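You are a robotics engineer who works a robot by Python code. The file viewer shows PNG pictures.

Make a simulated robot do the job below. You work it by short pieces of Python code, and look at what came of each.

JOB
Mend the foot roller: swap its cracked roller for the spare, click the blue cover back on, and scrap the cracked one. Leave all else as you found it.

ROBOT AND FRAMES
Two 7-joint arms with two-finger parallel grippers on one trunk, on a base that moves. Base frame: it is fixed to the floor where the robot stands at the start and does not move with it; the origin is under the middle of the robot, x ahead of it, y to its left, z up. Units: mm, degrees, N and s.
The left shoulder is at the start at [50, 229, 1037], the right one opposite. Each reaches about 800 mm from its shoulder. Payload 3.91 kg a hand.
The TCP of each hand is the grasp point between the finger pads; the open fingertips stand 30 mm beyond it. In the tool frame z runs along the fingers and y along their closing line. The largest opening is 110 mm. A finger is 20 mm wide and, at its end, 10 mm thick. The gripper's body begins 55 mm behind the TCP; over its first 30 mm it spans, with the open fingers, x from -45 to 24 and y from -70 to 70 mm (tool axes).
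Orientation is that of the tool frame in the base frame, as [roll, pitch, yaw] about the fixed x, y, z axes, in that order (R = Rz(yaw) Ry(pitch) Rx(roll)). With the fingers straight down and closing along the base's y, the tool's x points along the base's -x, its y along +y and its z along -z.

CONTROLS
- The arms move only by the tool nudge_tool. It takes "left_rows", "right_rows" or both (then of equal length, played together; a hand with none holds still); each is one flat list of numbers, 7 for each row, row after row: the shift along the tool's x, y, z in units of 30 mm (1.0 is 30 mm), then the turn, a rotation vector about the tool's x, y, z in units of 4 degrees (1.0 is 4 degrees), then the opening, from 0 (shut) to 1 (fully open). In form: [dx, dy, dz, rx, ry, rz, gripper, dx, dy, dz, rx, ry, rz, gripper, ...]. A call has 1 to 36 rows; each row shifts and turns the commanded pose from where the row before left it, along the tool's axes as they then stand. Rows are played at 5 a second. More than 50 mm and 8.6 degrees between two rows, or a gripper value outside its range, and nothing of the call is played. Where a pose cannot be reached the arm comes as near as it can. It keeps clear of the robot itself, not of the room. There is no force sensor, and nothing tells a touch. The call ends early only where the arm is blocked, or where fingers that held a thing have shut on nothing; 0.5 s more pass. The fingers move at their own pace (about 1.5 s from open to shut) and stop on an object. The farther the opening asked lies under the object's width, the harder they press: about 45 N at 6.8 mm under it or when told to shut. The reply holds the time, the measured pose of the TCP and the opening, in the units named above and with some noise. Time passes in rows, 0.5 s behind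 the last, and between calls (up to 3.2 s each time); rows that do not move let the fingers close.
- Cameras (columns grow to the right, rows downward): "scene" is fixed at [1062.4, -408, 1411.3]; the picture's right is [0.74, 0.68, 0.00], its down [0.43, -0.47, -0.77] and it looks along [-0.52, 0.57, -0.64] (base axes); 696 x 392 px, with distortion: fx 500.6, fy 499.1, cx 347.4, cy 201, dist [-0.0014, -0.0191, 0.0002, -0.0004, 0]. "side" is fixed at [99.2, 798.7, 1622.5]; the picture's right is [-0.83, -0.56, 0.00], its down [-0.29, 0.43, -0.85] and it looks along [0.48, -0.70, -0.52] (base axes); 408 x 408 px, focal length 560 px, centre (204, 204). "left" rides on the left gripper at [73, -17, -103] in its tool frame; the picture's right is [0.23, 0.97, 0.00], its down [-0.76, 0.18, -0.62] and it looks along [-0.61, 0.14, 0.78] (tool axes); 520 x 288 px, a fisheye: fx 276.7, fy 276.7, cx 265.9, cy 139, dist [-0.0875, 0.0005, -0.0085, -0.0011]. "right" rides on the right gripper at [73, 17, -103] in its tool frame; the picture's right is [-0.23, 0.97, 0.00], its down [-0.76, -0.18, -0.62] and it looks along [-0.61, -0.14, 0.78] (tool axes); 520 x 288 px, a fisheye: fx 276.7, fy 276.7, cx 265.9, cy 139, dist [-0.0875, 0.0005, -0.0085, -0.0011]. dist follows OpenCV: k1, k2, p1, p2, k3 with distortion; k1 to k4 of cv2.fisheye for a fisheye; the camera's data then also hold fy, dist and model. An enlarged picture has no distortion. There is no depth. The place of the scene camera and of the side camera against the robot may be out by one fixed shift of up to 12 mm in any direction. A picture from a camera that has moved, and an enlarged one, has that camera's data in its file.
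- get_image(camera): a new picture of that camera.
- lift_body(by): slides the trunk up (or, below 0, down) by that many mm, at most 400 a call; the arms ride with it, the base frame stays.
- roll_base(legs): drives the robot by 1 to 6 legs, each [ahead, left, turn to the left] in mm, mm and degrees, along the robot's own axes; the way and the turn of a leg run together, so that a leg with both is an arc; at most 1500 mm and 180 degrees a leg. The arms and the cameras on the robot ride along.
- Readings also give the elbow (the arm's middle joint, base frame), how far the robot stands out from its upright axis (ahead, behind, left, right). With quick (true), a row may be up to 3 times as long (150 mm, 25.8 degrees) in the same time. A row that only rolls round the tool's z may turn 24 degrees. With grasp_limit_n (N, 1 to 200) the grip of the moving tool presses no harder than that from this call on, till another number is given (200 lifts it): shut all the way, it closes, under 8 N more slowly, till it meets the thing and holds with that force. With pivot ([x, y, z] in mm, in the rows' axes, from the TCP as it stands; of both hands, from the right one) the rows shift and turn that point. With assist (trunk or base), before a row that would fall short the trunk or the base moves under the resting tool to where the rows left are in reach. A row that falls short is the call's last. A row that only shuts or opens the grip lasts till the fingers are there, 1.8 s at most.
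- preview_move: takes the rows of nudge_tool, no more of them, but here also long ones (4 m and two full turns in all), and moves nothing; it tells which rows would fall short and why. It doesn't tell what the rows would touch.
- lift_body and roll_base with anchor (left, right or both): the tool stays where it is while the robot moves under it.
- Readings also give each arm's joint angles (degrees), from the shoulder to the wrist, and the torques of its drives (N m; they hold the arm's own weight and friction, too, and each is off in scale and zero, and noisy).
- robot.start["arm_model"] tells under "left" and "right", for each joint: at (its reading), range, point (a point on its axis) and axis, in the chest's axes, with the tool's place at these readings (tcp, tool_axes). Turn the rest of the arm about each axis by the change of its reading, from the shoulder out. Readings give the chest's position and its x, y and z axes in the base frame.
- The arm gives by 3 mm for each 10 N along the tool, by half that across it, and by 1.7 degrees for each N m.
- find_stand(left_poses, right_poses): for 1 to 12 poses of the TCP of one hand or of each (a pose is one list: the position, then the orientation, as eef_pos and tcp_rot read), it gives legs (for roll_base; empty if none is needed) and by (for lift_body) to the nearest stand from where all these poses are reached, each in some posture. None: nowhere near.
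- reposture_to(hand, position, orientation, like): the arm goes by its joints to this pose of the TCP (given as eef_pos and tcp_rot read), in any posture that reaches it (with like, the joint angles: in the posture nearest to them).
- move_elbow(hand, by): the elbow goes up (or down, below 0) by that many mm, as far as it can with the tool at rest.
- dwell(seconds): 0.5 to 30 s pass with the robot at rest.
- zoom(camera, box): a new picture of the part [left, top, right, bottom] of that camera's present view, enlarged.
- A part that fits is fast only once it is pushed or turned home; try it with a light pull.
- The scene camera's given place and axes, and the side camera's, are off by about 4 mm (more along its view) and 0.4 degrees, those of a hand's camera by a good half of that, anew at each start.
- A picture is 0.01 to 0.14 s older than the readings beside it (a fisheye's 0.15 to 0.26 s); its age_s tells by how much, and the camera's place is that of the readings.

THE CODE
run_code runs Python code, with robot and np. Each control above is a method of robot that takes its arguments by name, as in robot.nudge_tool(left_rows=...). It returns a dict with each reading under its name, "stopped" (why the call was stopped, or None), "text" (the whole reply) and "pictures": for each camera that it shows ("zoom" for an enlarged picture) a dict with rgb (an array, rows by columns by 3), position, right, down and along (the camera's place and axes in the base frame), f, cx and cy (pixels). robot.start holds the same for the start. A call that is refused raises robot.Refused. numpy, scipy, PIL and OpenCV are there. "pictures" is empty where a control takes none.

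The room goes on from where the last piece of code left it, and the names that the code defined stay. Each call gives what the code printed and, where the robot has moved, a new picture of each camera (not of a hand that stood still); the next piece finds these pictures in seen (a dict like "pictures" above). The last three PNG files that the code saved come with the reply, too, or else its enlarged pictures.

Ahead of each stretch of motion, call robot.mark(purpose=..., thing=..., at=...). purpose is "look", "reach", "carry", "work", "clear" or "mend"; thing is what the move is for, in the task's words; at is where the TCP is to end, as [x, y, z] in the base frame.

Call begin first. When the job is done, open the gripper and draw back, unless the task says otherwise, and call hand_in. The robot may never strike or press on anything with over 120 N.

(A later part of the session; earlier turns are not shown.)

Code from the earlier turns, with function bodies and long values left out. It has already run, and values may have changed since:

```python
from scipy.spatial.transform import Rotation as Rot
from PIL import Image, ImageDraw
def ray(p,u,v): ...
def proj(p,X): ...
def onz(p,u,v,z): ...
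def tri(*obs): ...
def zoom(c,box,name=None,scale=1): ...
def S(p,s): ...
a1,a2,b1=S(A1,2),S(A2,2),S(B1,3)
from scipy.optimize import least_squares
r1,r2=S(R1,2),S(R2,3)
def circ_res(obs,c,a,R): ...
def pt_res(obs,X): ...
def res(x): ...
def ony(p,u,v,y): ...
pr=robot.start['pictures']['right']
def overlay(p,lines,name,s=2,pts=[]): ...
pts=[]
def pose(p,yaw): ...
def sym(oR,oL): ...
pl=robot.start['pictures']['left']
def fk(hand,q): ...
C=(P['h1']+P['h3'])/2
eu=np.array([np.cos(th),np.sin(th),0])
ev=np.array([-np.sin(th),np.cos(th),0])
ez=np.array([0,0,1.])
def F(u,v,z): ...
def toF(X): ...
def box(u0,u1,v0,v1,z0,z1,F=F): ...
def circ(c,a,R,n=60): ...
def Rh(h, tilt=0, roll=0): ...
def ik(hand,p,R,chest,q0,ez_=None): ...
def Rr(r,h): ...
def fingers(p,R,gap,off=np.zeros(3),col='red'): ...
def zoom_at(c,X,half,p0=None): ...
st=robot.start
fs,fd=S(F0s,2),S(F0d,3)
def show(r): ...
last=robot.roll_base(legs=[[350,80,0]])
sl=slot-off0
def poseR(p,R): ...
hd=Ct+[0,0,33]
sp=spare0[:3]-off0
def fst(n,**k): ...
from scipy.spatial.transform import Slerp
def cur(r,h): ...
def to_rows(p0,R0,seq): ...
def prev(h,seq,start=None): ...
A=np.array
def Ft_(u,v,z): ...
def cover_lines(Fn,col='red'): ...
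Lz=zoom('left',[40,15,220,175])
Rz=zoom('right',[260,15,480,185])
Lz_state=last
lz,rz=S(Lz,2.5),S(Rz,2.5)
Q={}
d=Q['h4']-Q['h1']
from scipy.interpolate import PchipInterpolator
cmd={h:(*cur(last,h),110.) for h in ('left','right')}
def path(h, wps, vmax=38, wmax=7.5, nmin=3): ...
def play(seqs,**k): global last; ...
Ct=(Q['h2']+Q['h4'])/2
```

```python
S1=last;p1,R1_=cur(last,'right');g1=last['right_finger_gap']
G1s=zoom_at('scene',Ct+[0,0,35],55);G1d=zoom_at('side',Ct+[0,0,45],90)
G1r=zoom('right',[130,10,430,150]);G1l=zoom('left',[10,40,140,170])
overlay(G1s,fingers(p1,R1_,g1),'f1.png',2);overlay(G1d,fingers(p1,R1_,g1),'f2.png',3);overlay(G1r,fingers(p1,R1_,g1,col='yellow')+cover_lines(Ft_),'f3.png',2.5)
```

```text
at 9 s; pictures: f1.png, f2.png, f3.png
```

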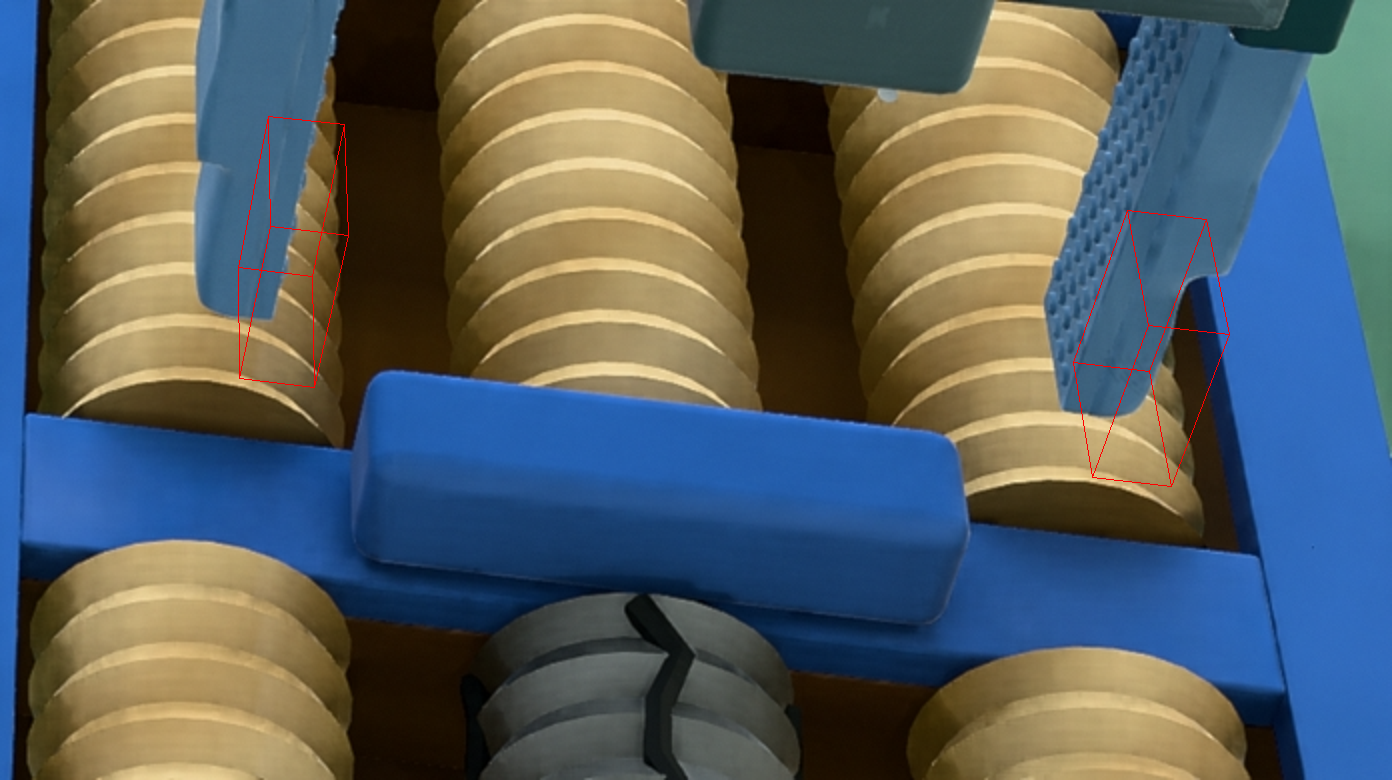

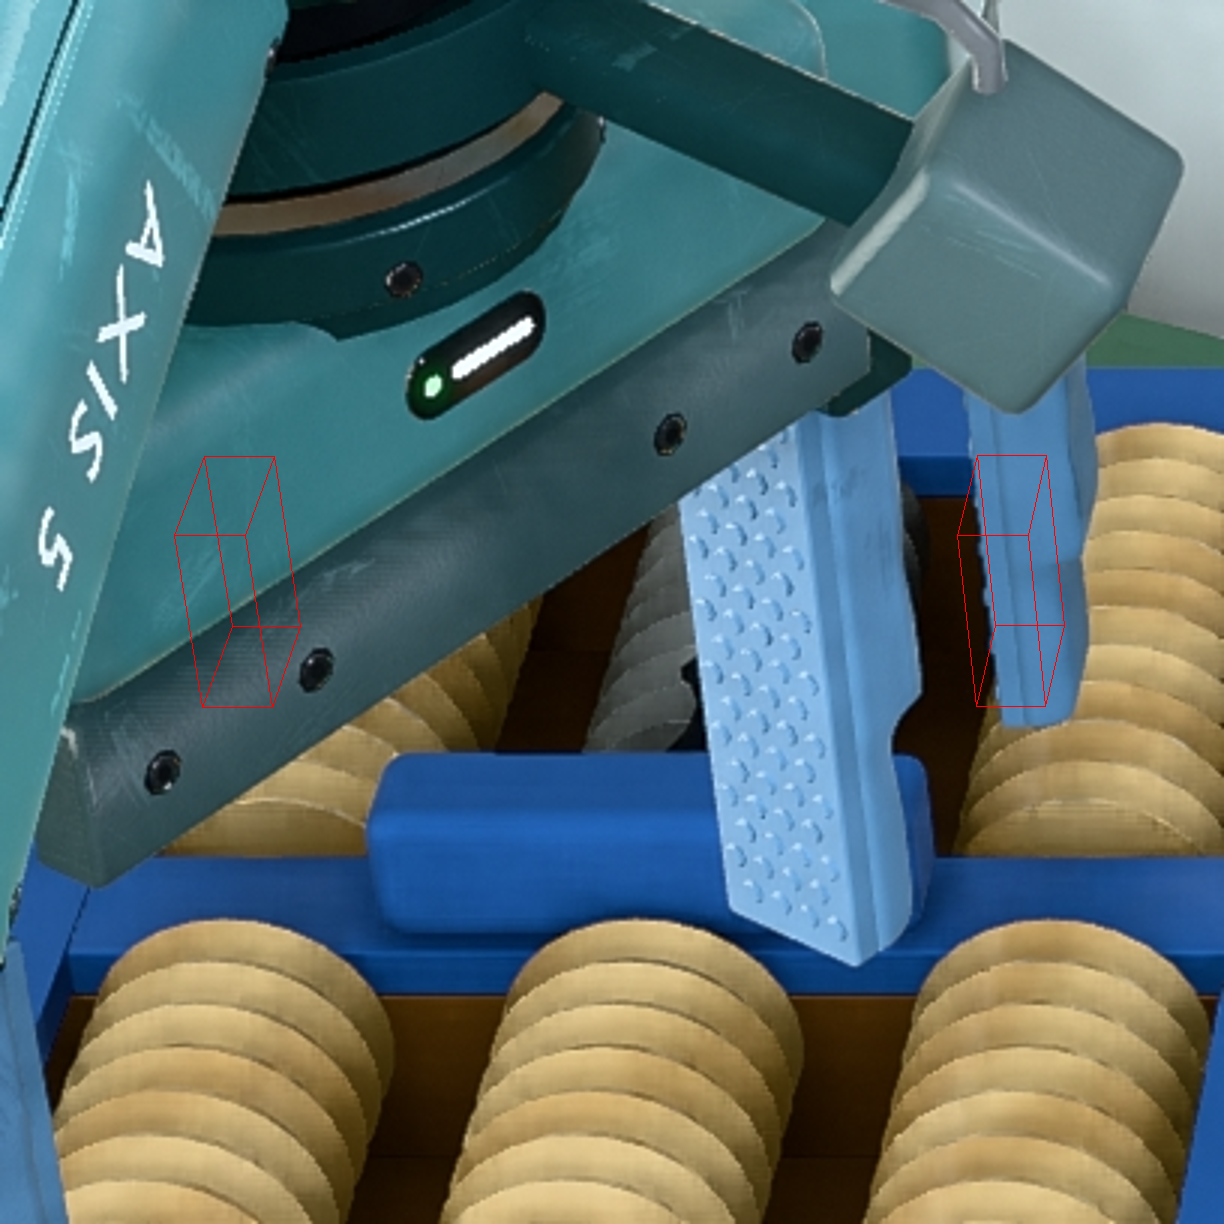

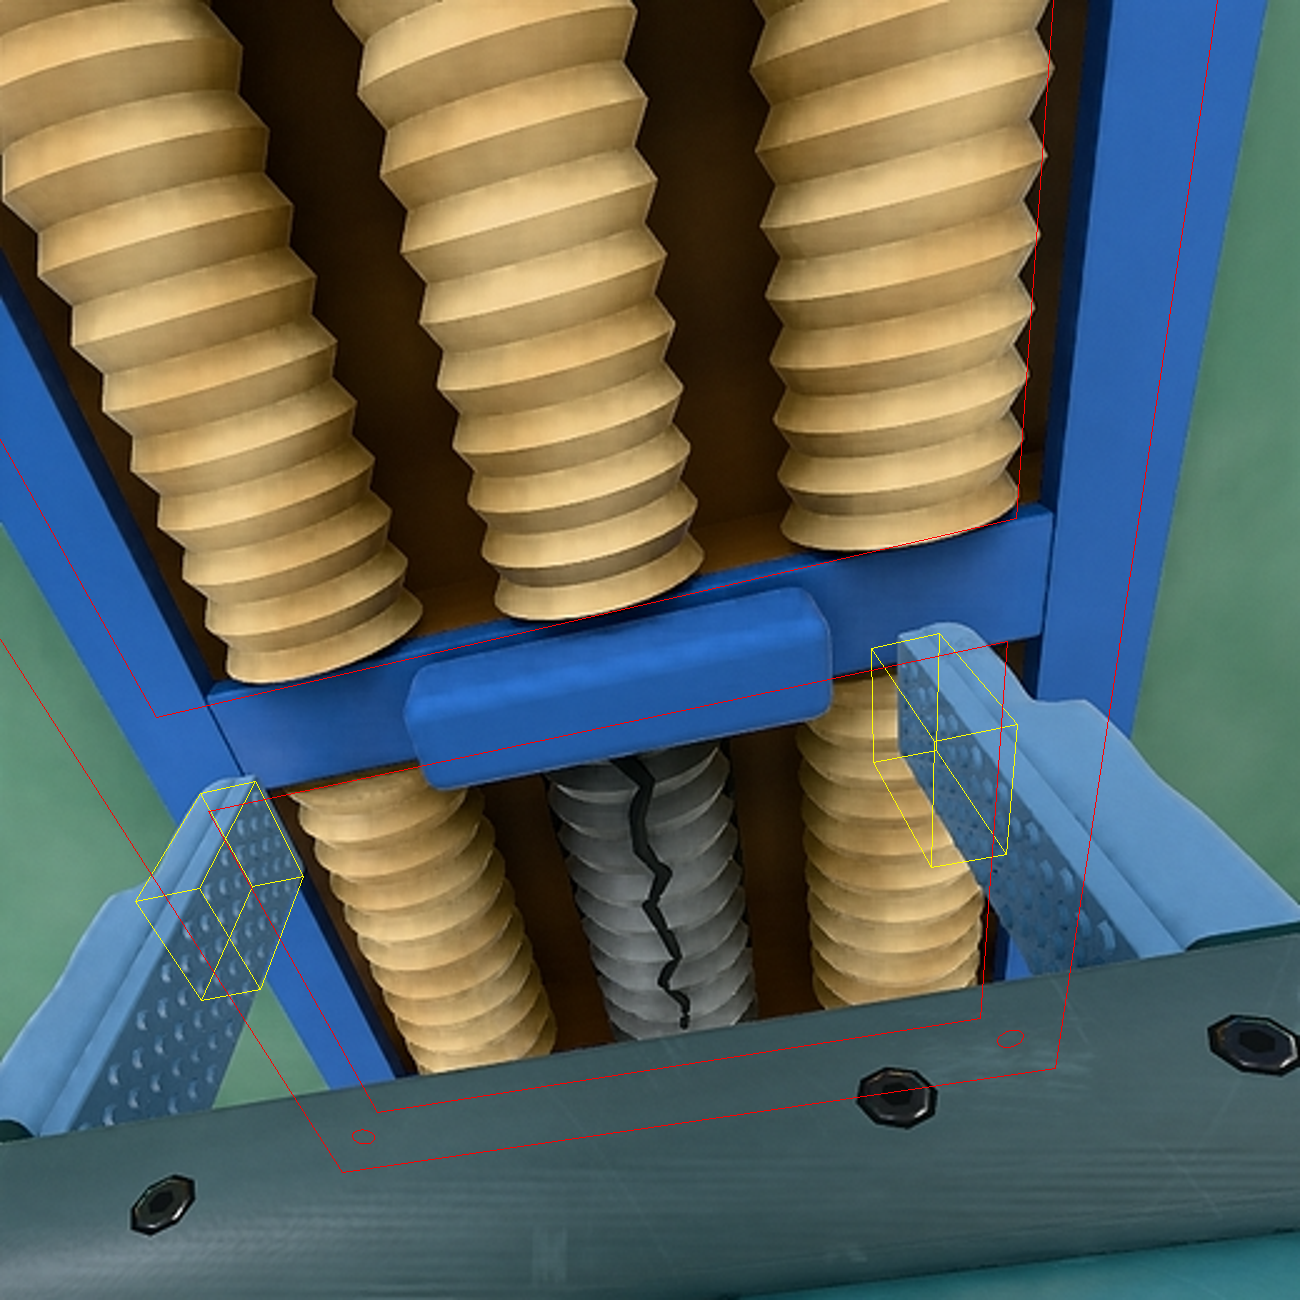

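```python
states={'s0':robot.start,'s1':Lz_state,'s2':S1}
g1r,g1s,g1d=S(G1r,2.5),S(G1s,2),S(G1d,3)
pl_,pr_=S(pl,2.5),S(pr,2.5)
OBS=[]  # (camera, state, (pic,u,v), point key, sigma in native px)
for k,(a,b) in pts.items() if isinstance(pts,dict) else []: pass
fp={'h1':(a1(172,128),b1(938,798)),'h2':(a1(1166,231),b1(123,798)),'h3':(a2(1141,760),b1(361,176)),
'c1':(a1(108,67),b1(991,842)),'c2':(a1(1225,181),b1(50,842)),'i1':(a1(213,168),b1(907,770)),'i2':(a1(1126,263),b1(171,770)),
'm1':(a1(200,591),b1(963,489)),'m2':(a1(1216,708),b1(276,489)),'i3':(a2(1069,690),b1(385,196)),'m3':(a2(956,109),b1(297,432))}
for k,(a,b) in fp.items(): OBS+=[('scene','s0',a,('F',k)),('side','s0',b,('F',k))]
OBS+=[('side','s0',b1(1052,176),('F','h4')),('side','s0',b1(1107,142),('F','c4')),('side','s0',b1(325,143),('F','c3'))]
for k,(a,b) in {'h1':((905,549),(718,494)),'h2':((1210,979),(944,864)),'h4':((348,804),(67,988))}.items():
    OBS+=[('left','s1',lz(*a),('F',k)),('right','s1',rz(*b),('F',k))]
OBS+=[('left','s1',lz(283,790),('F','c4')),('right','s1',rz(1004,861),('F','c2')),('right','s1',rz(759,413),('F','c1'))]
OBS+=[('right','s2',g1r(208,697),('F','m1')),('right','s2',g1r(1053,514),('F','m2')),('right','s2',g1r(1041,634),('F','m3'))]
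def T_(h,sx,sy): return ('T',h,sx,sy)
OBS+=[('right','s2',g1r(897,634),T_('right',1,1)),('right','s2',g1r(900,753),T_('right',-1,1)),('right','s2',g1r(254,774),T_('right',1,-1)),('right','s2',g1r(303,874),T_('right',-1,-1)),
('scene','s2',g1s(273,319),T_('right',-1,-1)),('scene','s2',g1s(1063,411),T_('right',-1,1)),('scene','s2',g1s(1044,305),T_('right',1,1)),
('side','s2',g1d(1002,726),T_('right',1,-1)),('side','s2',g1d(729,909),T_('left',-1,-1)),('side','s2',g1d(858,967),T_('left',1,-1)),
('left','s1',lz(1091,659),T_('left',1,-1)),('left','s1',lz(1092,782),T_('left',-1,-1)),('right','s1',rz(415,589),T_('right',1,1)),('right','s1',rz(413,718),T_('right',-1,1)),
('left','s0',pl_(910,255),T_('left',1,1)),('left','s0',pl_(880,320),T_('left',-1,1)),
('scene','s0',fs(988,343),T_('right',1,1)),('scene','s0',fs(1055,384),T_('right',-1,1)),('scene','s0',fs(427,668),T_('right',-1,-1)),('side','s0',fd(728,600),T_('right',-1,-1)),('side','s0',fd(880,648),T_('right',1,-1))]
OBS+=[('scene','s0',r1(503,585),('P','tipA')),('right','s1',rz(528,229),('P','tipA')),('side','s0',r2(338,927),('P','tipB')),('left','s1',lz(1156,252),('P','tipB')),
('scene','s0',a1(808,147),('P','mat')),('side','s0',b1(321,1157),('P','mat')),('right','s1',rz(1004,585),('P','mat')),
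('scene','s0',a2(482,485),('P','crack')),('side','s0',b1(685,210),('P','crack')),('right','s2',g1r(684,1024),('P','crack'))]
FREE={'tipA':A([685,80,810.]),'tipB':A([665,197,810.]),'mat':A([830,257,780.]),'crack':A([960,-8,832.])}
def bundle():
    names=[];x0=[];sig=[]
    def add(n,v,s):
        v=np.atleast_1d(A(v,float));names.append((n,len(x0),len(v)));x0.extend(v);sig.extend(np.broadcast_to(s,v.shape))
    add('shift',[0,0,0],7)
    for c in ('scene','side'): add(c,np.zeros(6),[3,3,3,.3,.3,.3])
    for c in ('left','right'): add(c,np.zeros(6),[1.8,1.8,1.8,.2,.2,.2])
    for s in states:
        for h in ('left','right'): add((s,h),np.zeros(6),[.4,.4,.4,.1,.1,.1])
    add('F',[904,75,828,34],1e3);add('dim',[93,127.2,106,142.5,84.7,117.4,11.6],2);add('tip',[9.5,0.5,30],[1,1,1.5])
    for k,v in FREE.items(): add(k,v,1e3)
    x0=A(x0);sig=A(sig)
    def un(x): return {n:x[i:i+l] for n,i,l in names}
    def f(x,ret=False):
        D=un(x);r=[];hu,hv,cu,cv,iu,iv,mv=D['dim'];t=np.radians(D['F'][3]);e1=A([np.cos(t),np.sin(t),0]);e2=A([-np.sin(t),np.cos(t),0])
        sg={'1':(-1,1),'2':(1,1),'3':(1,-1),'4':(-1,-1)};dm={'h':(hu,hv),'c':(cu,cv),'i':(iu,iv),'m':(iu,mv)}
        HP={}
        for s in states:
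            for h in ('left','right'):
                p,R=ST[s,h];d=D[(s,h)];HP[s,h]=(p+d[:3],Rot.from_rotvec(np.radians(d[3:])).as_matrix()@R)
        CR={c:Rot.from_rotvec(np.radians(D[c][3:])).as_matrix() for c in ('scene','side','left','right')}
        for (c,s,ob,key),(o,d,sg_) in zip(OBS,RAYS):
            if key[0]=='F': a,b=sg[key[1][1]];m=dm[key[1][0]];X=D['F'][:3]+a*m[0]*e1+b*m[1]*e2
            elif key[0]=='T':
                p,R=HP[s,key[1]];X=p+R@A([key[2]*D['tip'][0],key[3]*(states[s][key[1]+'_finger_gap']/2+D['tip'][1]),D['tip'][2]])
            else: X=D[key[1]]
            o2=o+D[c][:3];d2=CR[c]@d
            if c in('scene','side'): o2=o2+D['shift']
            else: p,R=HP[s,c];o2=p+R@o2;d2=R@d2
            v=X-o2;L=v@d2;e=v-L*d2
            r.append(e/np.hypot(L*sg_,.25 if key[0]=='T' else .15) if not ret else e)
        if ret: return D,np.linalg.norm(r,axis=1)
        return np.concatenate(r+[(x-x0)/sig])
    ST={(s,h):cur(states[s],h) for s in states for h in ('left','right')}
    RAYS=[]
    for c,s,ob,key in OBS:
        o,d=ray(*ob)
        if c in ('left','right'): o,d=toolray(c,*ob)
        RAYS.append((o,d,0.7/ob[0]['f']))
    s=least_squares(f,x0,x_scale=np.minimum(sig,3));cov=np.linalg.inv(s.jac.T@s.jac)
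    D,e=f(s.x,True);return D,e,un(np.sqrt(np.diag(cov)))
# nominal hand cameras in the tool frame (averaged over the pictures so far)
NOM={}
for h in ('left','right'):
    ps=[];Rs=[]
    for i in range(8):
        r=robot.get_image(camera=h);pc=r['pictures'][h]
        p,R=cur(r if h+'_eef_pos' in r else last,h)
        ps.append(R.T@(pc['position']-p));Rs.append(R.T@np.stack([pc['right'],pc['down'],pc['along']],1))
    print(h,np.round(np.mean(ps,0),2).tolist(),np.round(np.std(ps,0),2).tolist(),list(r.keys()))
    NOM[h]=(np.mean(ps,0),Rot.from_matrix(Rs).mean().as_matrix());print(np.round(NOM[h][1].T,4).tolist())
for h,pc,s in [('right',G1r,S1),('right',Rz,Lz_state),('right',pr,st),('left',Lz,Lz_state),('left',pl,st)]:
    p,R=cur(s,h);print(h,R.T@(pc['position']-p),np.round(R.T@pc['along'],4).tolist(),np.round(R.T@pc['right'],4).tolist())
```

```text
left [72.85, -16.89, -103.06] [0.0, 0.0, 0.0] ['stopped', 'text', 'taken', 'pictures']
[[0.2249, 0.9744, 0.0012], [-0.7633, 0.177, -0.6213], [-0.6056, 0.1388, 0.7836]]
right [73.0, 17.4, -103.29] [0.0, 0.0, 0.0] ['stopped', 'text', 'taken', 'pictures']
[[-0.2284, 0.9736, -0.0005], [-0.7617, -0.179, -0.6227], [-0.6063, -0.1418, 0.7825]]
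right [  73.    17.4 -103.3] [-0.6064, -0.1418, 0.7825] [-0.2283, 0.9736, -0.0005]
right [  73.2   17.4 -104. ] [-0.6059, -0.1402, 0.7832] [-0.2253, 0.9743, -0.0]
right [  73.8   17.3 -103.5] [-0.6073, -0.1404, 0.7821] [-0.2242, 0.9745, 0.0008]
left [  72.9  -16.9 -103.1] [-0.6055, 0.1387, 0.7836] [0.2251, 0.9743, 0.0014]
left [  72.2  -16.2 -102.7] [-0.606, 0.1401, 0.783] [0.2252, 0.9744, -0.0001]
at 9 s; pictures: none, as the robot has not moved
```

```python
for h,sg in (('left',-1),('right',1)):
    a=np.radians(13)*sg;rt_=A([-np.sin(a),np.cos(a),0]);al=A([-0.622*np.cos(a),-0.622*np.sin(a),0.783]);al/=np.linalg.norm(al)
    NOM[h]=(A([75*np.cos(a),75*np.sin(a),-103.3]),np.stack([rt_,np.cross(al,rt_),al],1))
def toolray(c,p,u,v):
    o,d=ray(p,u,v);M=Rot.from_matrix(np.stack([p['right'],p['down'],p['along']],1)).as_matrix()
    return NOM[c][0],NOM[c][1]@M.T@d
def hand_from_cam(h,p):
    M=Rot.from_matrix(np.stack([p['right'],p['down'],p['along']],1)).as_matrix();R=M@NOM[h][1].T
    return p['position']-R@NOM[h][0],R
for h,pc,s in [('right',G1r,S1),('right',Rz,Lz_state),('right',pr,st),('left',G1l,S1),('left',Lz,Lz_state),('left',pl,st)]:
    p,R=hand_from_cam(h,pc);print(h,p,np.round(Rot.from_matrix(R).as_euler('xyz',degrees=True),2).tolist(),s[h+'_eef_pos'],s[h+'_tcp_rot'])
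D,e,sd_=bundle()
for k in D:
    if not isinstance(k,tuple): print(k,np.round(D[k],2).tolist(),np.round(sd_[k],2).tolist())
print([(o[0],o[3],round(float(x),1)) for o,x in zip(OBS,e) if x>0.6]);print(D['s2','right'])
```

```text
right [900.1  74.6 900.5] [-179.82, 0.16, 123.8] [899.8, 74.5, 900.4] [-179.8, 0.1, 124.0]
right [ 708.3  -55.4 1005.2] [-180.0, 0.09, 179.78] [708.4, -55.9, 1004.5] [180.0, 0.1, 179.8]
right [ 396.2 -127.4 1004.8] [-179.93, 0.18, 179.94] [396.8, -127.7, 1004.5] [180.0, 0.1, 179.9]
left [ 705.   291.  1040.5] [179.98, 0.06, -179.9] [704.8, 291.2, 1040.8] [179.9, 0.1, -179.9]
left [ 705.   291.  1040.5] [179.99, 0.06, -179.89] [704.8, 291.2, 1040.8] [179.9, 0.1, -179.9]
left [ 393.4  220.7 1039.6] [179.89, 0.1, -179.79] [392.5, 220.0, 1040.2] [179.9, 0.1, -179.8]
shift [4.75, -1.16, -1.54] [2.23, 2.14, 2.52]
scene [1.44, 1.35, -2.22, -0.15, -0.15, -0.01] [2.28, 2.24, 2.2, 0.1, 0.11, 0.07]
side [-0.57, -1.57, 1.94, 0.11, -0.15, -0.03] [2.29, 2.26, 2.2, 0.08, 0.06, 0.07]
left [-1.15, -0.09, 0.61, -0.03, -0.0, -0.02] [0.48, 0.45, 1.05, 0.13, 0.14, 0.11]
right [-1.73, -1.73, 0.69, 0.28, -0.26, 0.04] [0.41, 0.42, 1.02, 0.12, 0.14, 0.1]
F [906.8, 72.92, 828.11, 33.98] [0.38, 0.37, 1.07, 0.06]
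dim [92.97, 126.82, 106.04, 142.21, 84.59, 117.01, 11.58] [0.18, 0.22, 0.21, 0.3, 0.16, 0.24, 0.17]
tip [9.9, 0.86, 29.08] [0.1, 0.13, 0.99]
tipA [687.09, 77.1, 809.68] [0.56, 0.73, 1.4]
tipB [667.17, 194.79, 810.09] [0.77, 0.81, 1.55]
mat [833.78, 254.84, 780.37] [0.53, 0.57, 1.18]
crack [962.77, -9.1, 834.35] [0.46, 0.5, 1.13]
[('right', ('F', 'h2'), 0.6), ('right', ('F', 'h4'), 1.0), ('right', ('F', 'm1'), 2.3), ('right', ('T', 'right', 1, -1), 0.9), ('right', ('T', 'right', -1, -1), 1.5), ('scene', ('T', 'right', 1, 1), 0.7), ('side', ('T', 'right', 1, -1), 0.9), ('side', ('P', 'mat'), 0.7), ('side', ('P', 'crack'), 0.9), ('right', ('P', 'crack'), 0.6)]
[ 0.1 -0.5  0.4 -0.2  0.1 -0. ]
at 9 s; pictures: none, as the robot has not moved
```

```python
G2=zoom('right',[145,60,225,140],'f1.png',2);G3=zoom('right',[335,20,415,100],'f2.png',2)
Image.fromarray(G1r['rgb']).resize((1300,1300),Image.BICUBIC).save('f3.png')
for g in (G1r,G2,G3): print(g['f'],g['cx'],g['cy'],g['rgb'].shape)
```

```text
362.7 225.5 366.9 (520, 520, 3)
1496.7 743.2 500.1 (520, 520, 3)
1206.5 -312.8 680.3 (520, 520, 3)
at 9 s; pictures: f1.png, f2.png, f3.png
```

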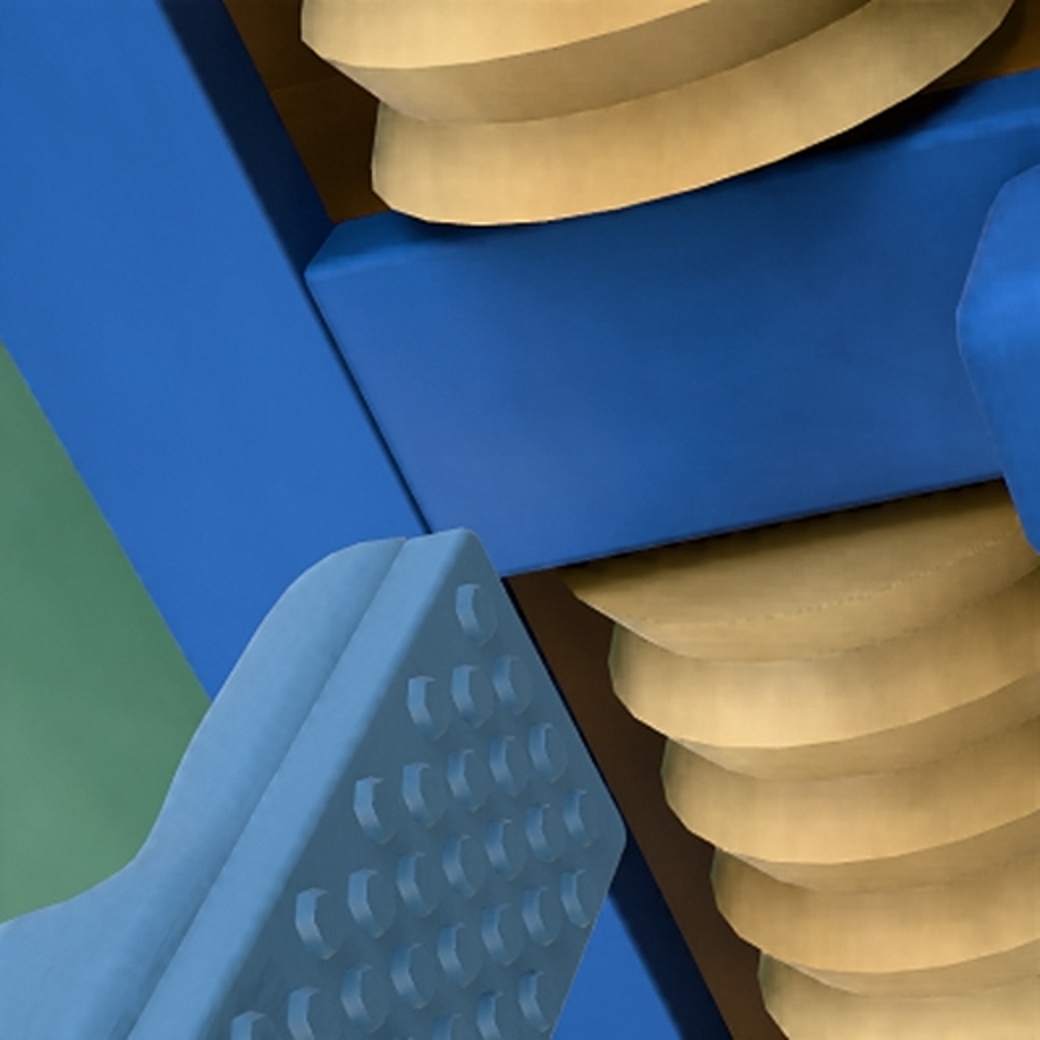

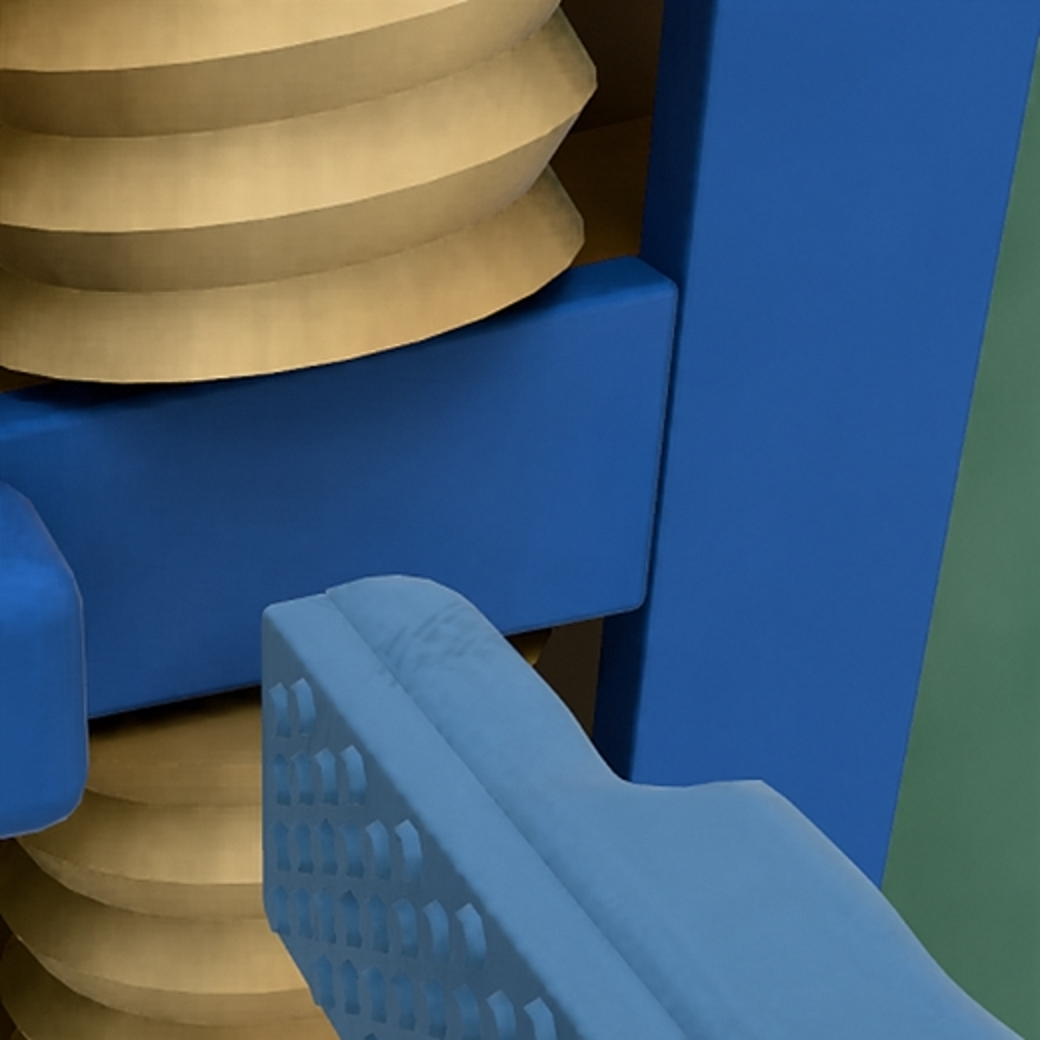

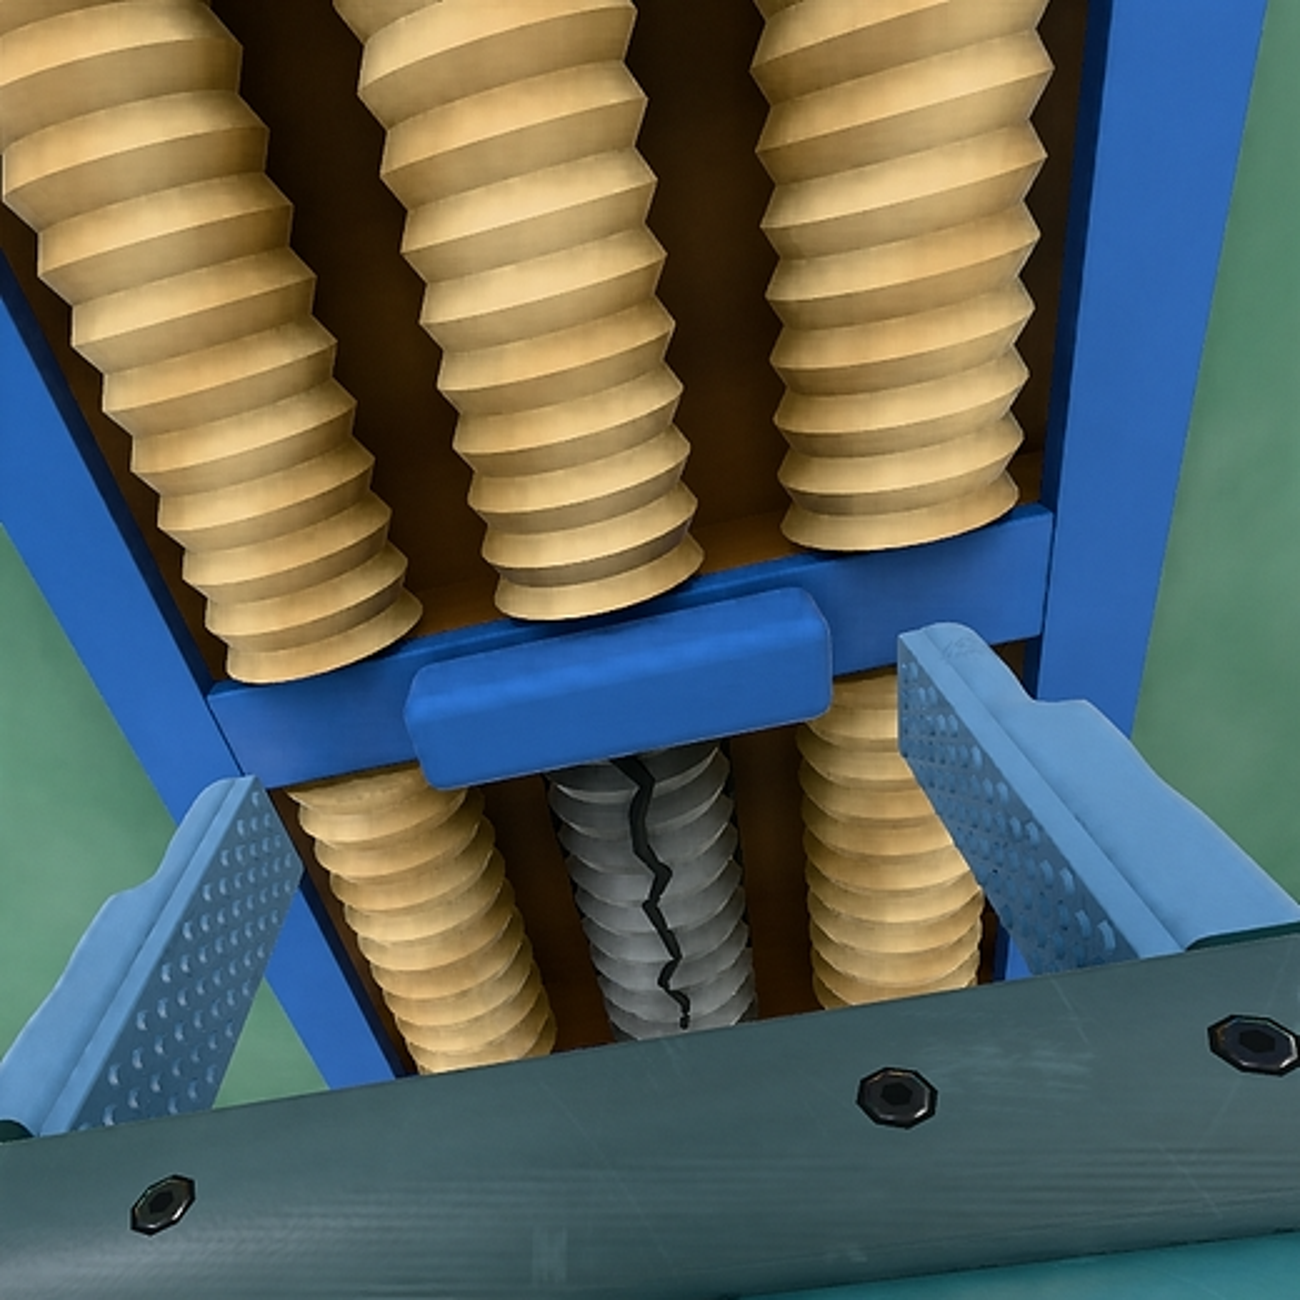

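```python
g2,g3=S(G2,2),S(G3,2)
OBS=[o for o in OBS if not (o[2][0] is G1r and o[3][0]!='P')]
OBS+=[('right','s2',g2(303,276),('F','m1')),('right','s2',g3(683,286),('F','m2')),('right','s2',g3(647,608),('F','m3')),
('right','s2',g3(260,606),T_('right',1,1)),('right','s2',g3(264,923),T_('right',-1,1)),('right','s2',g2(474,526),T_('right',1,-1)),('right','s2',g2(631,836),T_('right',-1,-1))]
def camM(p): return Rot.from_matrix(np.stack([p['right'],p['down'],p['along']],1)).as_matrix()
def bundle():
    names=[];x0=[];sig=[]
    def add(n,v,s):
        v=np.atleast_1d(A(v,float));names.append((n,len(x0),len(v)));x0.extend(v);sig.extend(np.broadcast_to(s,v.shape))
    add('shift',[0,0,0],7)
    for c in ('scene','side'): add(c,np.zeros(9),[3,3,3,.3,.3,.3,1,.5,.5])
    for c in ('left','right'): add(c,np.zeros(9),[1.8,1.8,1.8,.2,.2,.2,1.5,.5,.5])
    for s in states:
        for h in ('left','right'): add((s,h),np.zeros(6),[.4,.4,.4,.1,.1,.1])
    add('F',[904,75,828,34],1e3);add('dim',[93,127.2,106,142.5,84.7,117.4,11.6],2);add('tip',[9.5,0.5,30],[1,1,1.5])
    for k,v in FREE.items(): add(k,v,1e3)
    x0=A(x0);sig=A(sig)
    def un(x): return {n:x[i:i+l] for n,i,l in names}
    ST={(s,h):cur(states[s],h) for s in states for h in ('left','right')}
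    RAYS=[]
    for c,s,ob,key in OBS:
        o,d=ray(*ob);M=camM(ob[0]);n=M.T@d;n=n/n[2]
        if c in ('left','right'): o,M=NOM[c]
        RAYS.append((o,M,n,0.7/ob[0]['f']))
    def f(x,ret=False):
        D=un(x);r=[];hu,hv,cu,cv,iu,iv,mv=D['dim'];t=np.radians(D['F'][3]);e1=A([np.cos(t),np.sin(t),0]);e2=A([-np.sin(t),np.cos(t),0])
        sg={'1':(-1,1),'2':(1,1),'3':(1,-1),'4':(-1,-1)};dm={'h':(hu,hv),'c':(cu,cv),'i':(iu,iv),'m':(iu,mv)}
        HP={}
        for s in states:
            for h in ('left','right'):
                p,R=ST[s,h];d=D[(s,h)];HP[s,h]=(p+d[:3],Rot.from_rotvec(np.radians(d[3:])).as_matrix()@R)
        CR={c:Rot.from_rotvec(np.radians(D[c][3:6])).as_matrix() for c in ('scene','side','left','right')}
        for (c,s,ob,key),(o,M,n,sg_) in zip(OBS,RAYS):
            if key[0]=='F': a,b=sg[key[1][1]];m=dm[key[1][0]];X=D['F'][:3]+a*m[0]*e1+b*m[1]*e2
            elif key[0]=='T':
                p,R=HP[s,key[1]];X=p+R@A([key[2]*D['tip'][0],key[3]*(states[s][key[1]+'_finger_gap']/2+D['tip'][1]),D['tip'][2]])
            else: X=D[key[1]]
            k=1+D[c][6]/100;d=M@A([n[0]*k+D[c][7]/100,n[1]*k+D[c][8]/100,1]);d/=np.linalg.norm(d)
            o2=o+D[c][:3];d2=CR[c]@d
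            if c in('scene','side'): o2=o2+D['shift']
            else: p,R=HP[s,c];o2=p+R@o2;d2=R@d2
            v=X-o2;L=v@d2;e=v-L*d2
            r.append(e/np.hypot(L*sg_,.25 if key[0]=='T' else .15) if not ret else e)
        if ret: return D,np.linalg.norm(r,axis=1)
        return np.concatenate(r+[(x-x0)/sig])
    s=least_squares(f,x0,x_scale=np.minimum(sig,3));cov=np.linalg.inv(s.jac.T@s.jac)
    D,e=f(s.x,True);return D,e,un(np.sqrt(np.diag(cov)))
def rep():
    for k in D:
        if not isinstance(k,tuple): print(k,np.round(D[k],2).tolist(),np.round(sd_[k],2).tolist())
    print([(o[0],o[3],round(float(x),1)) for o,x in zip(OBS,e) if x>0.5])
D,e,sd_=bundle();rep();print(D['s2','right'])
```

```text
shift [4.39, -2.58, -0.02] [2.6, 2.65, 2.93]
scene [0.9, 0.1, -0.92, -0.23, -0.16, 0.03, -0.33, 0.42, 0.08] [2.49, 2.59, 2.63, 0.17, 0.14, 0.11, 0.39, 0.26, 0.34]
side [-0.1, -0.57, 0.91, 0.26, -0.1, 0.03, 0.02, 0.12, -0.21] [2.56, 2.61, 2.65, 0.18, 0.15, 0.15, 0.35, 0.31, 0.36]
left [-0.72, -0.24, 0.28, 0.01, -0.0, 0.01, -0.44, 0.13, 0.02] [0.86, 0.6, 1.25, 0.15, 0.16, 0.12, 0.71, 0.35, 0.36]
right [-1.19, -1.23, 0.8, 0.38, -0.16, -0.02, -0.17, -0.17, 0.45] [0.75, 0.49, 1.18, 0.13, 0.16, 0.1, 0.62, 0.33, 0.35]
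F [907.02, 73.0, 827.62, 33.96] [0.38, 0.38, 1.18, 0.07]
dim [92.97, 126.84, 106.08, 142.21, 84.57, 116.98, 11.63] [0.2, 0.29, 0.23, 0.36, 0.17, 0.31, 0.12]
tip [9.9, 0.91, 29.34] [0.09, 0.13, 1.07]
tipA [687.17, 77.52, 808.72] [0.59, 0.76, 1.47]
tipB [667.33, 194.76, 809.49] [0.83, 0.86, 1.73]
mat [834.19, 255.01, 779.71] [0.57, 0.63, 1.31]
crack [962.77, -9.34, 834.08] [0.49, 0.53, 1.24]
[('side', ('F', 'c1'), 0.7), ('scene', ('F', 'm1'), 0.5), ('side', ('F', 'm1'), 0.6), ('right', ('F', 'h2'), 0.6), ('left', ('F', 'h4'), 0.5), ('right', ('F', 'h4'), 1.7), ('right', ('F', 'c2'), 0.5), ('right', ('F', 'c1'), 0.6), ('scene', ('T', 'right', -1, -1), 0.5), ('scene', ('T', 'right', -1, 1), 0.6), ('scene', ('T', 'right', 1, 1), 0.8), ('side', ('T', 'right', 1, -1), 1.3), ('right', ('T', 'right', 1, 1), 0.7), ('side', ('P', 'mat'), 0.8), ('side', ('P', 'crack'), 0.8), ('right', ('F', 'm1'), 0.6), ('right', ('T', 'right', 1, -1), 0.7), ('right', ('T', 'right', -1, -1), 0.6)]
[ 0.  -0.6  0.4 -0.2  0.2  0. ]
at 9 s; pictures: none, as the robot has not moved
```

```python
Ct=D['F'][:3].copy();th=np.radians(34.0);eu=A([np.cos(th),np.sin(th),0]);ev=A([-np.sin(th),np.cos(th),0])
def corr(c,p,hand=None):
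    # picture data with the fitted corrections
    q=dict(p);M=camM(p);CR=Rot.from_rotvec(np.radians(D[c][3:6])).as_matrix()
    if c in ('scene','side'): q['position']=p['position']+D[c][:3]+D['shift'];M=CR@M
    else:
        hp,hR=hand or hand_from_cam(c,p);q['position']=hp+hR@(NOM[c][0]+D[c][:3]);M=hR@CR@NOM[c][1]
    q['right'],q['down'],q['along']=M.T
    k=1+D[c][6]/100;q['f']=p['f']/k
    if 'fy' in p: q['fy']=p['fy']/k
    q['cx']=p['cx']-q['f']*D[c][7]/100;q['cy']=p['cy']-q['f']*D[c][8]/100
    return q
gp=Ct+[0.6,0,34.5]
robot.mark(purpose='reach',thing='blue cover',at=[float(x) for x in gp])
play({'right':path('right',[(gp+[0,0,22],Rh(-56),98),(gp,Rh(-56),92)],vmax=14)})
p2,R2_=cur(last,'right');g2_=last['right_finger_gap'];states['s3']=last
K1=zoom_at('scene',C+[0,0,15],45);K2=zoom('right',[150,10,420,150]);K3=zoom_at('side',C+[0,0,15],80)
overlay(corr('scene',K1),fingers(p2,R2_,g2_)+cover_lines(Ft_),'f1.png',2);overlay(corr('right',K2),cover_lines(Ft_),'f2.png',2.5)
REF_s=zoom('scene',[400,215,600,392]);REF_d=zoom('side',[28,210,158,340]);REF_l=zoom('left',[40,15,220,175])
```

```text
right cmd [907.6  73.  862.1] is [907.2  73.7 861.4] rot err [-0.19, 0.11, -0.0] gap 93.2
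  q [93.0, -5.4, -94.1, 35.9, -84.8, 90.1, -82.9] tau [15.95, 1.6, 4.0, -0.97, 0.07, 0.12, 0.01] elbow [668.7, -109.6, 1048.2]
rows 4 t 10.3 stopped None chest [312.5, 72.9, 1036.2]
at 10 s; pictures: scene, right, side, f1.png, f2.png
```

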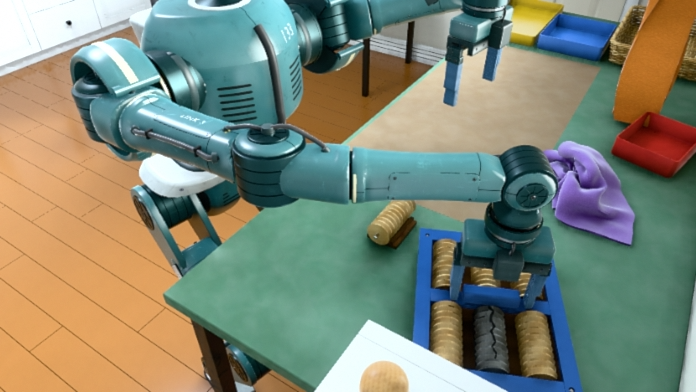

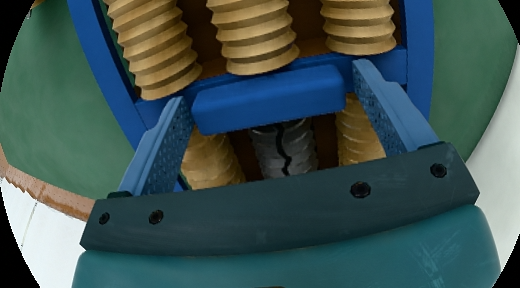

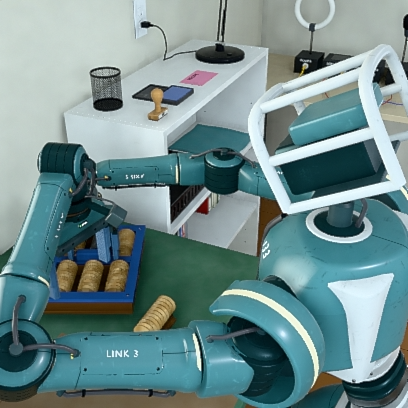

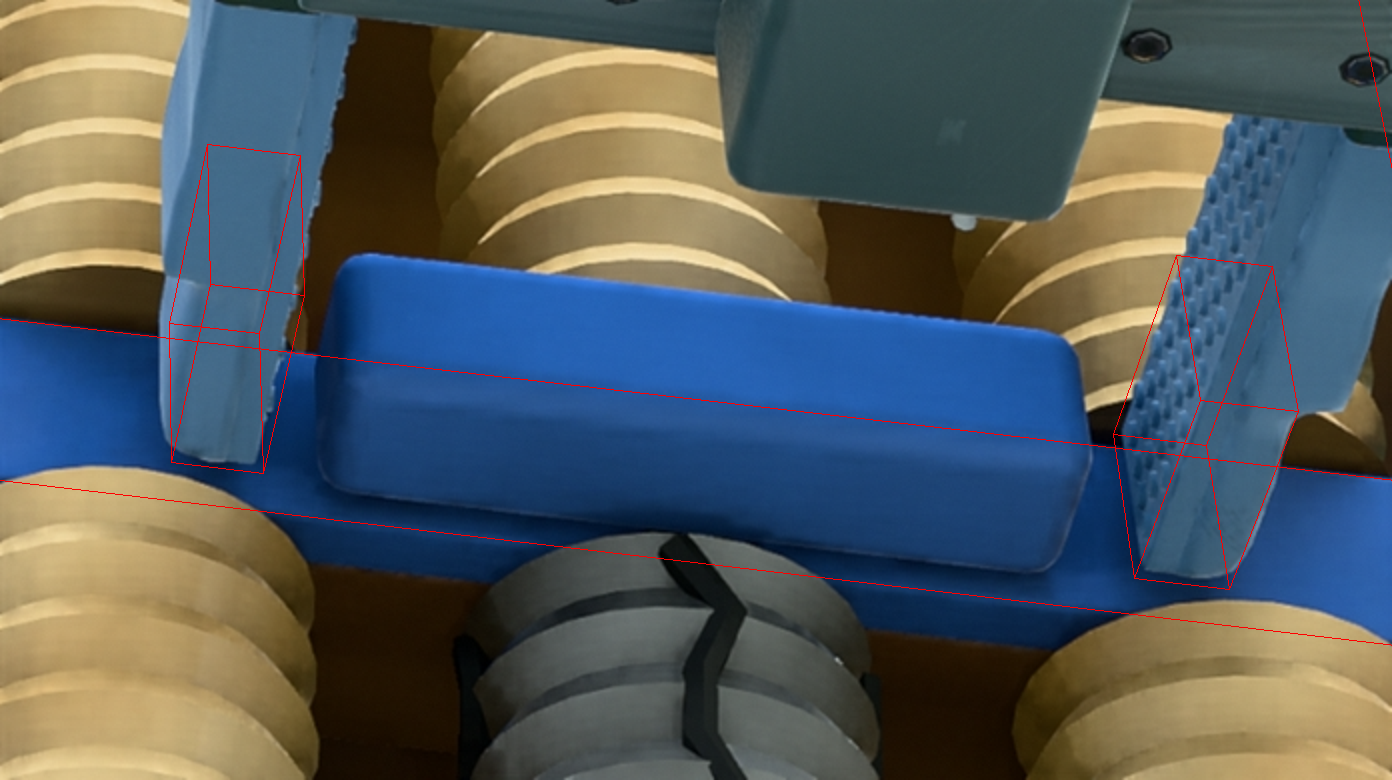

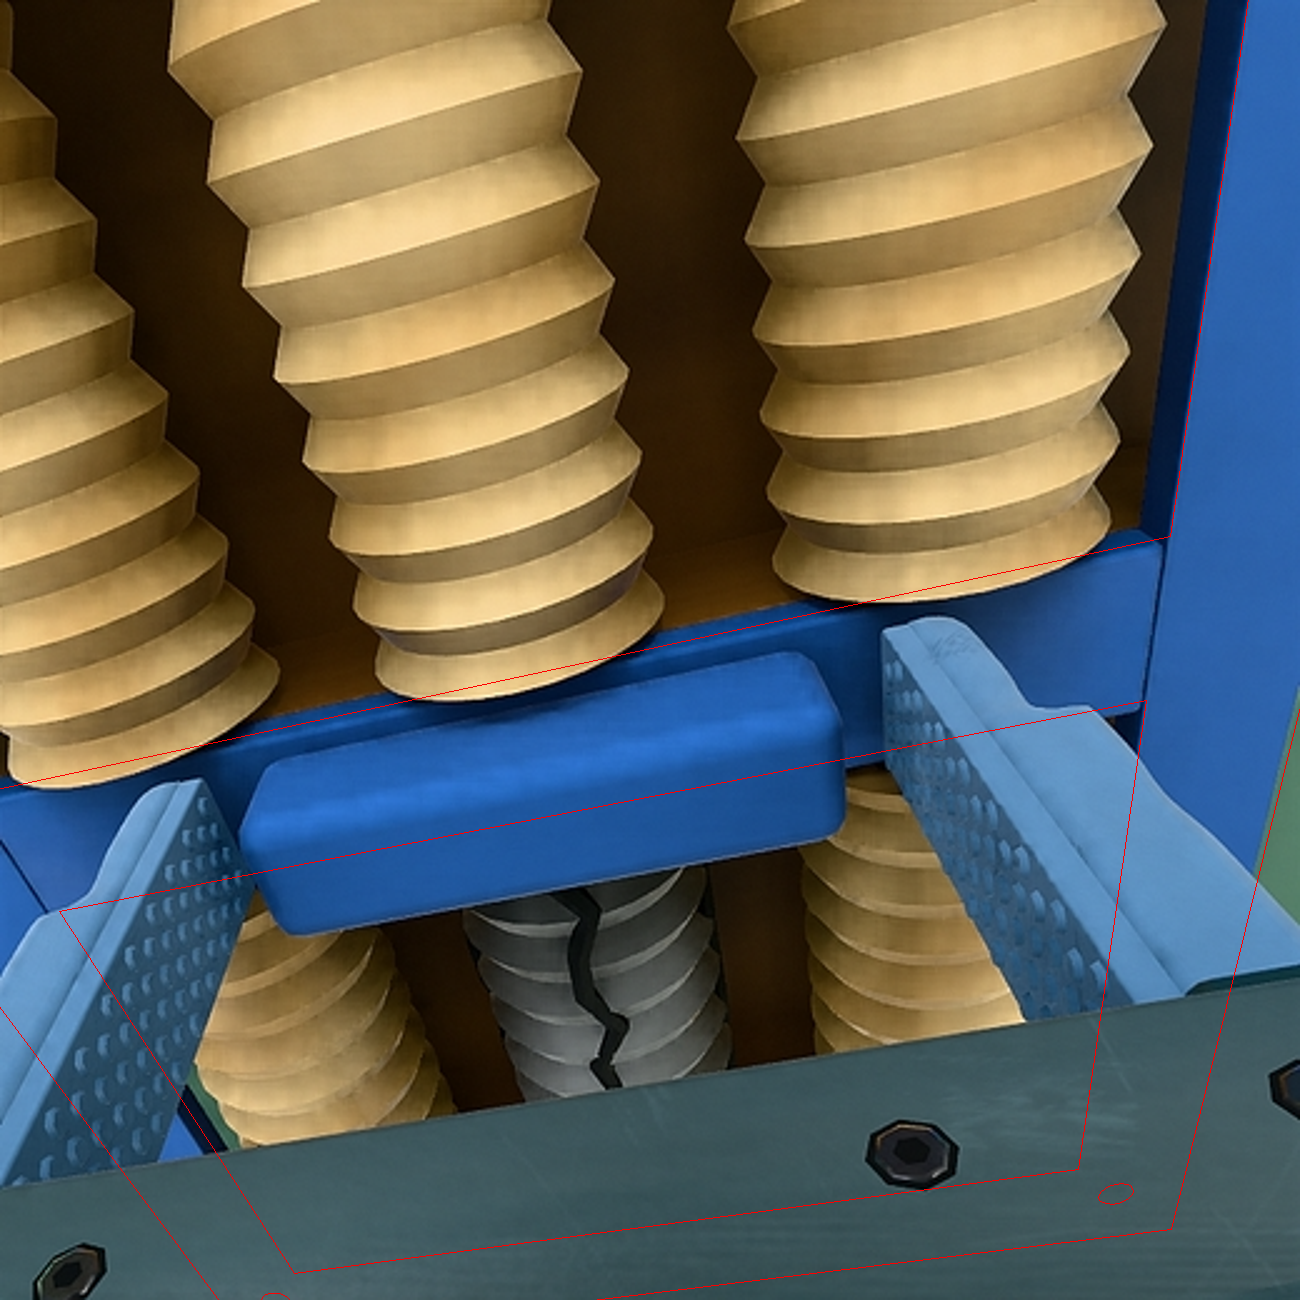

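```python
robot.mark(purpose='work',thing='blue cover',at=[float(x) for x in gp+[0,0,14]])
play({'right':[(gp,Rh(-56),0)]})
GRIP0=last;GRIP0_pic=zoom('right',[150,10,420,150])
play({'right':[(gp+[0,0,z],Rh(-56),0) for z in (2,4.5,7,9.5,12,14)]})
a=zoom('scene',[400,215,600,392],'f1.png',2);b=zoom('side',[28,210,158,340],'f2.png',3);c=zoom('left',[40,15,220,175],'f3.png',2.5)
```

```text
right cmd [907.6  73.  862.1] is [907.   73.7 861.3] rot err [-0.25, 0.19, -0.0] gap 79.3
  q [92.9, -5.5, -94.1, 35.5, -84.8, 90.2, -83.0] tau [16.82, 1.01, 4.36, -1.32, 0.04, -0.42, -0.06] elbow [667.8, -107.8, 1051.6]
rows 1 t 11.3 stopped None chest [312.3, 72.8, 1036.2]
right cmd [907.6  73.  876.1] is [908.4  72.4 876.6] rot err [-0.25, 0.19, -0.0] gap 79.3
  q [94.3, -5.8, -93.6, 35.0, -84.3, 91.5, -83.3] tau [17.41, 1.5, 4.32, -1.18, 0.1, 0.22, -0.04] elbow [669.5, -105.5, 1058.0]
rows 6 t 13.1 stopped None chest [312.6, 73.0, 1036.2]
at 13 s; pictures: scene, right, side, f1.png, f2.png, f3.png
```

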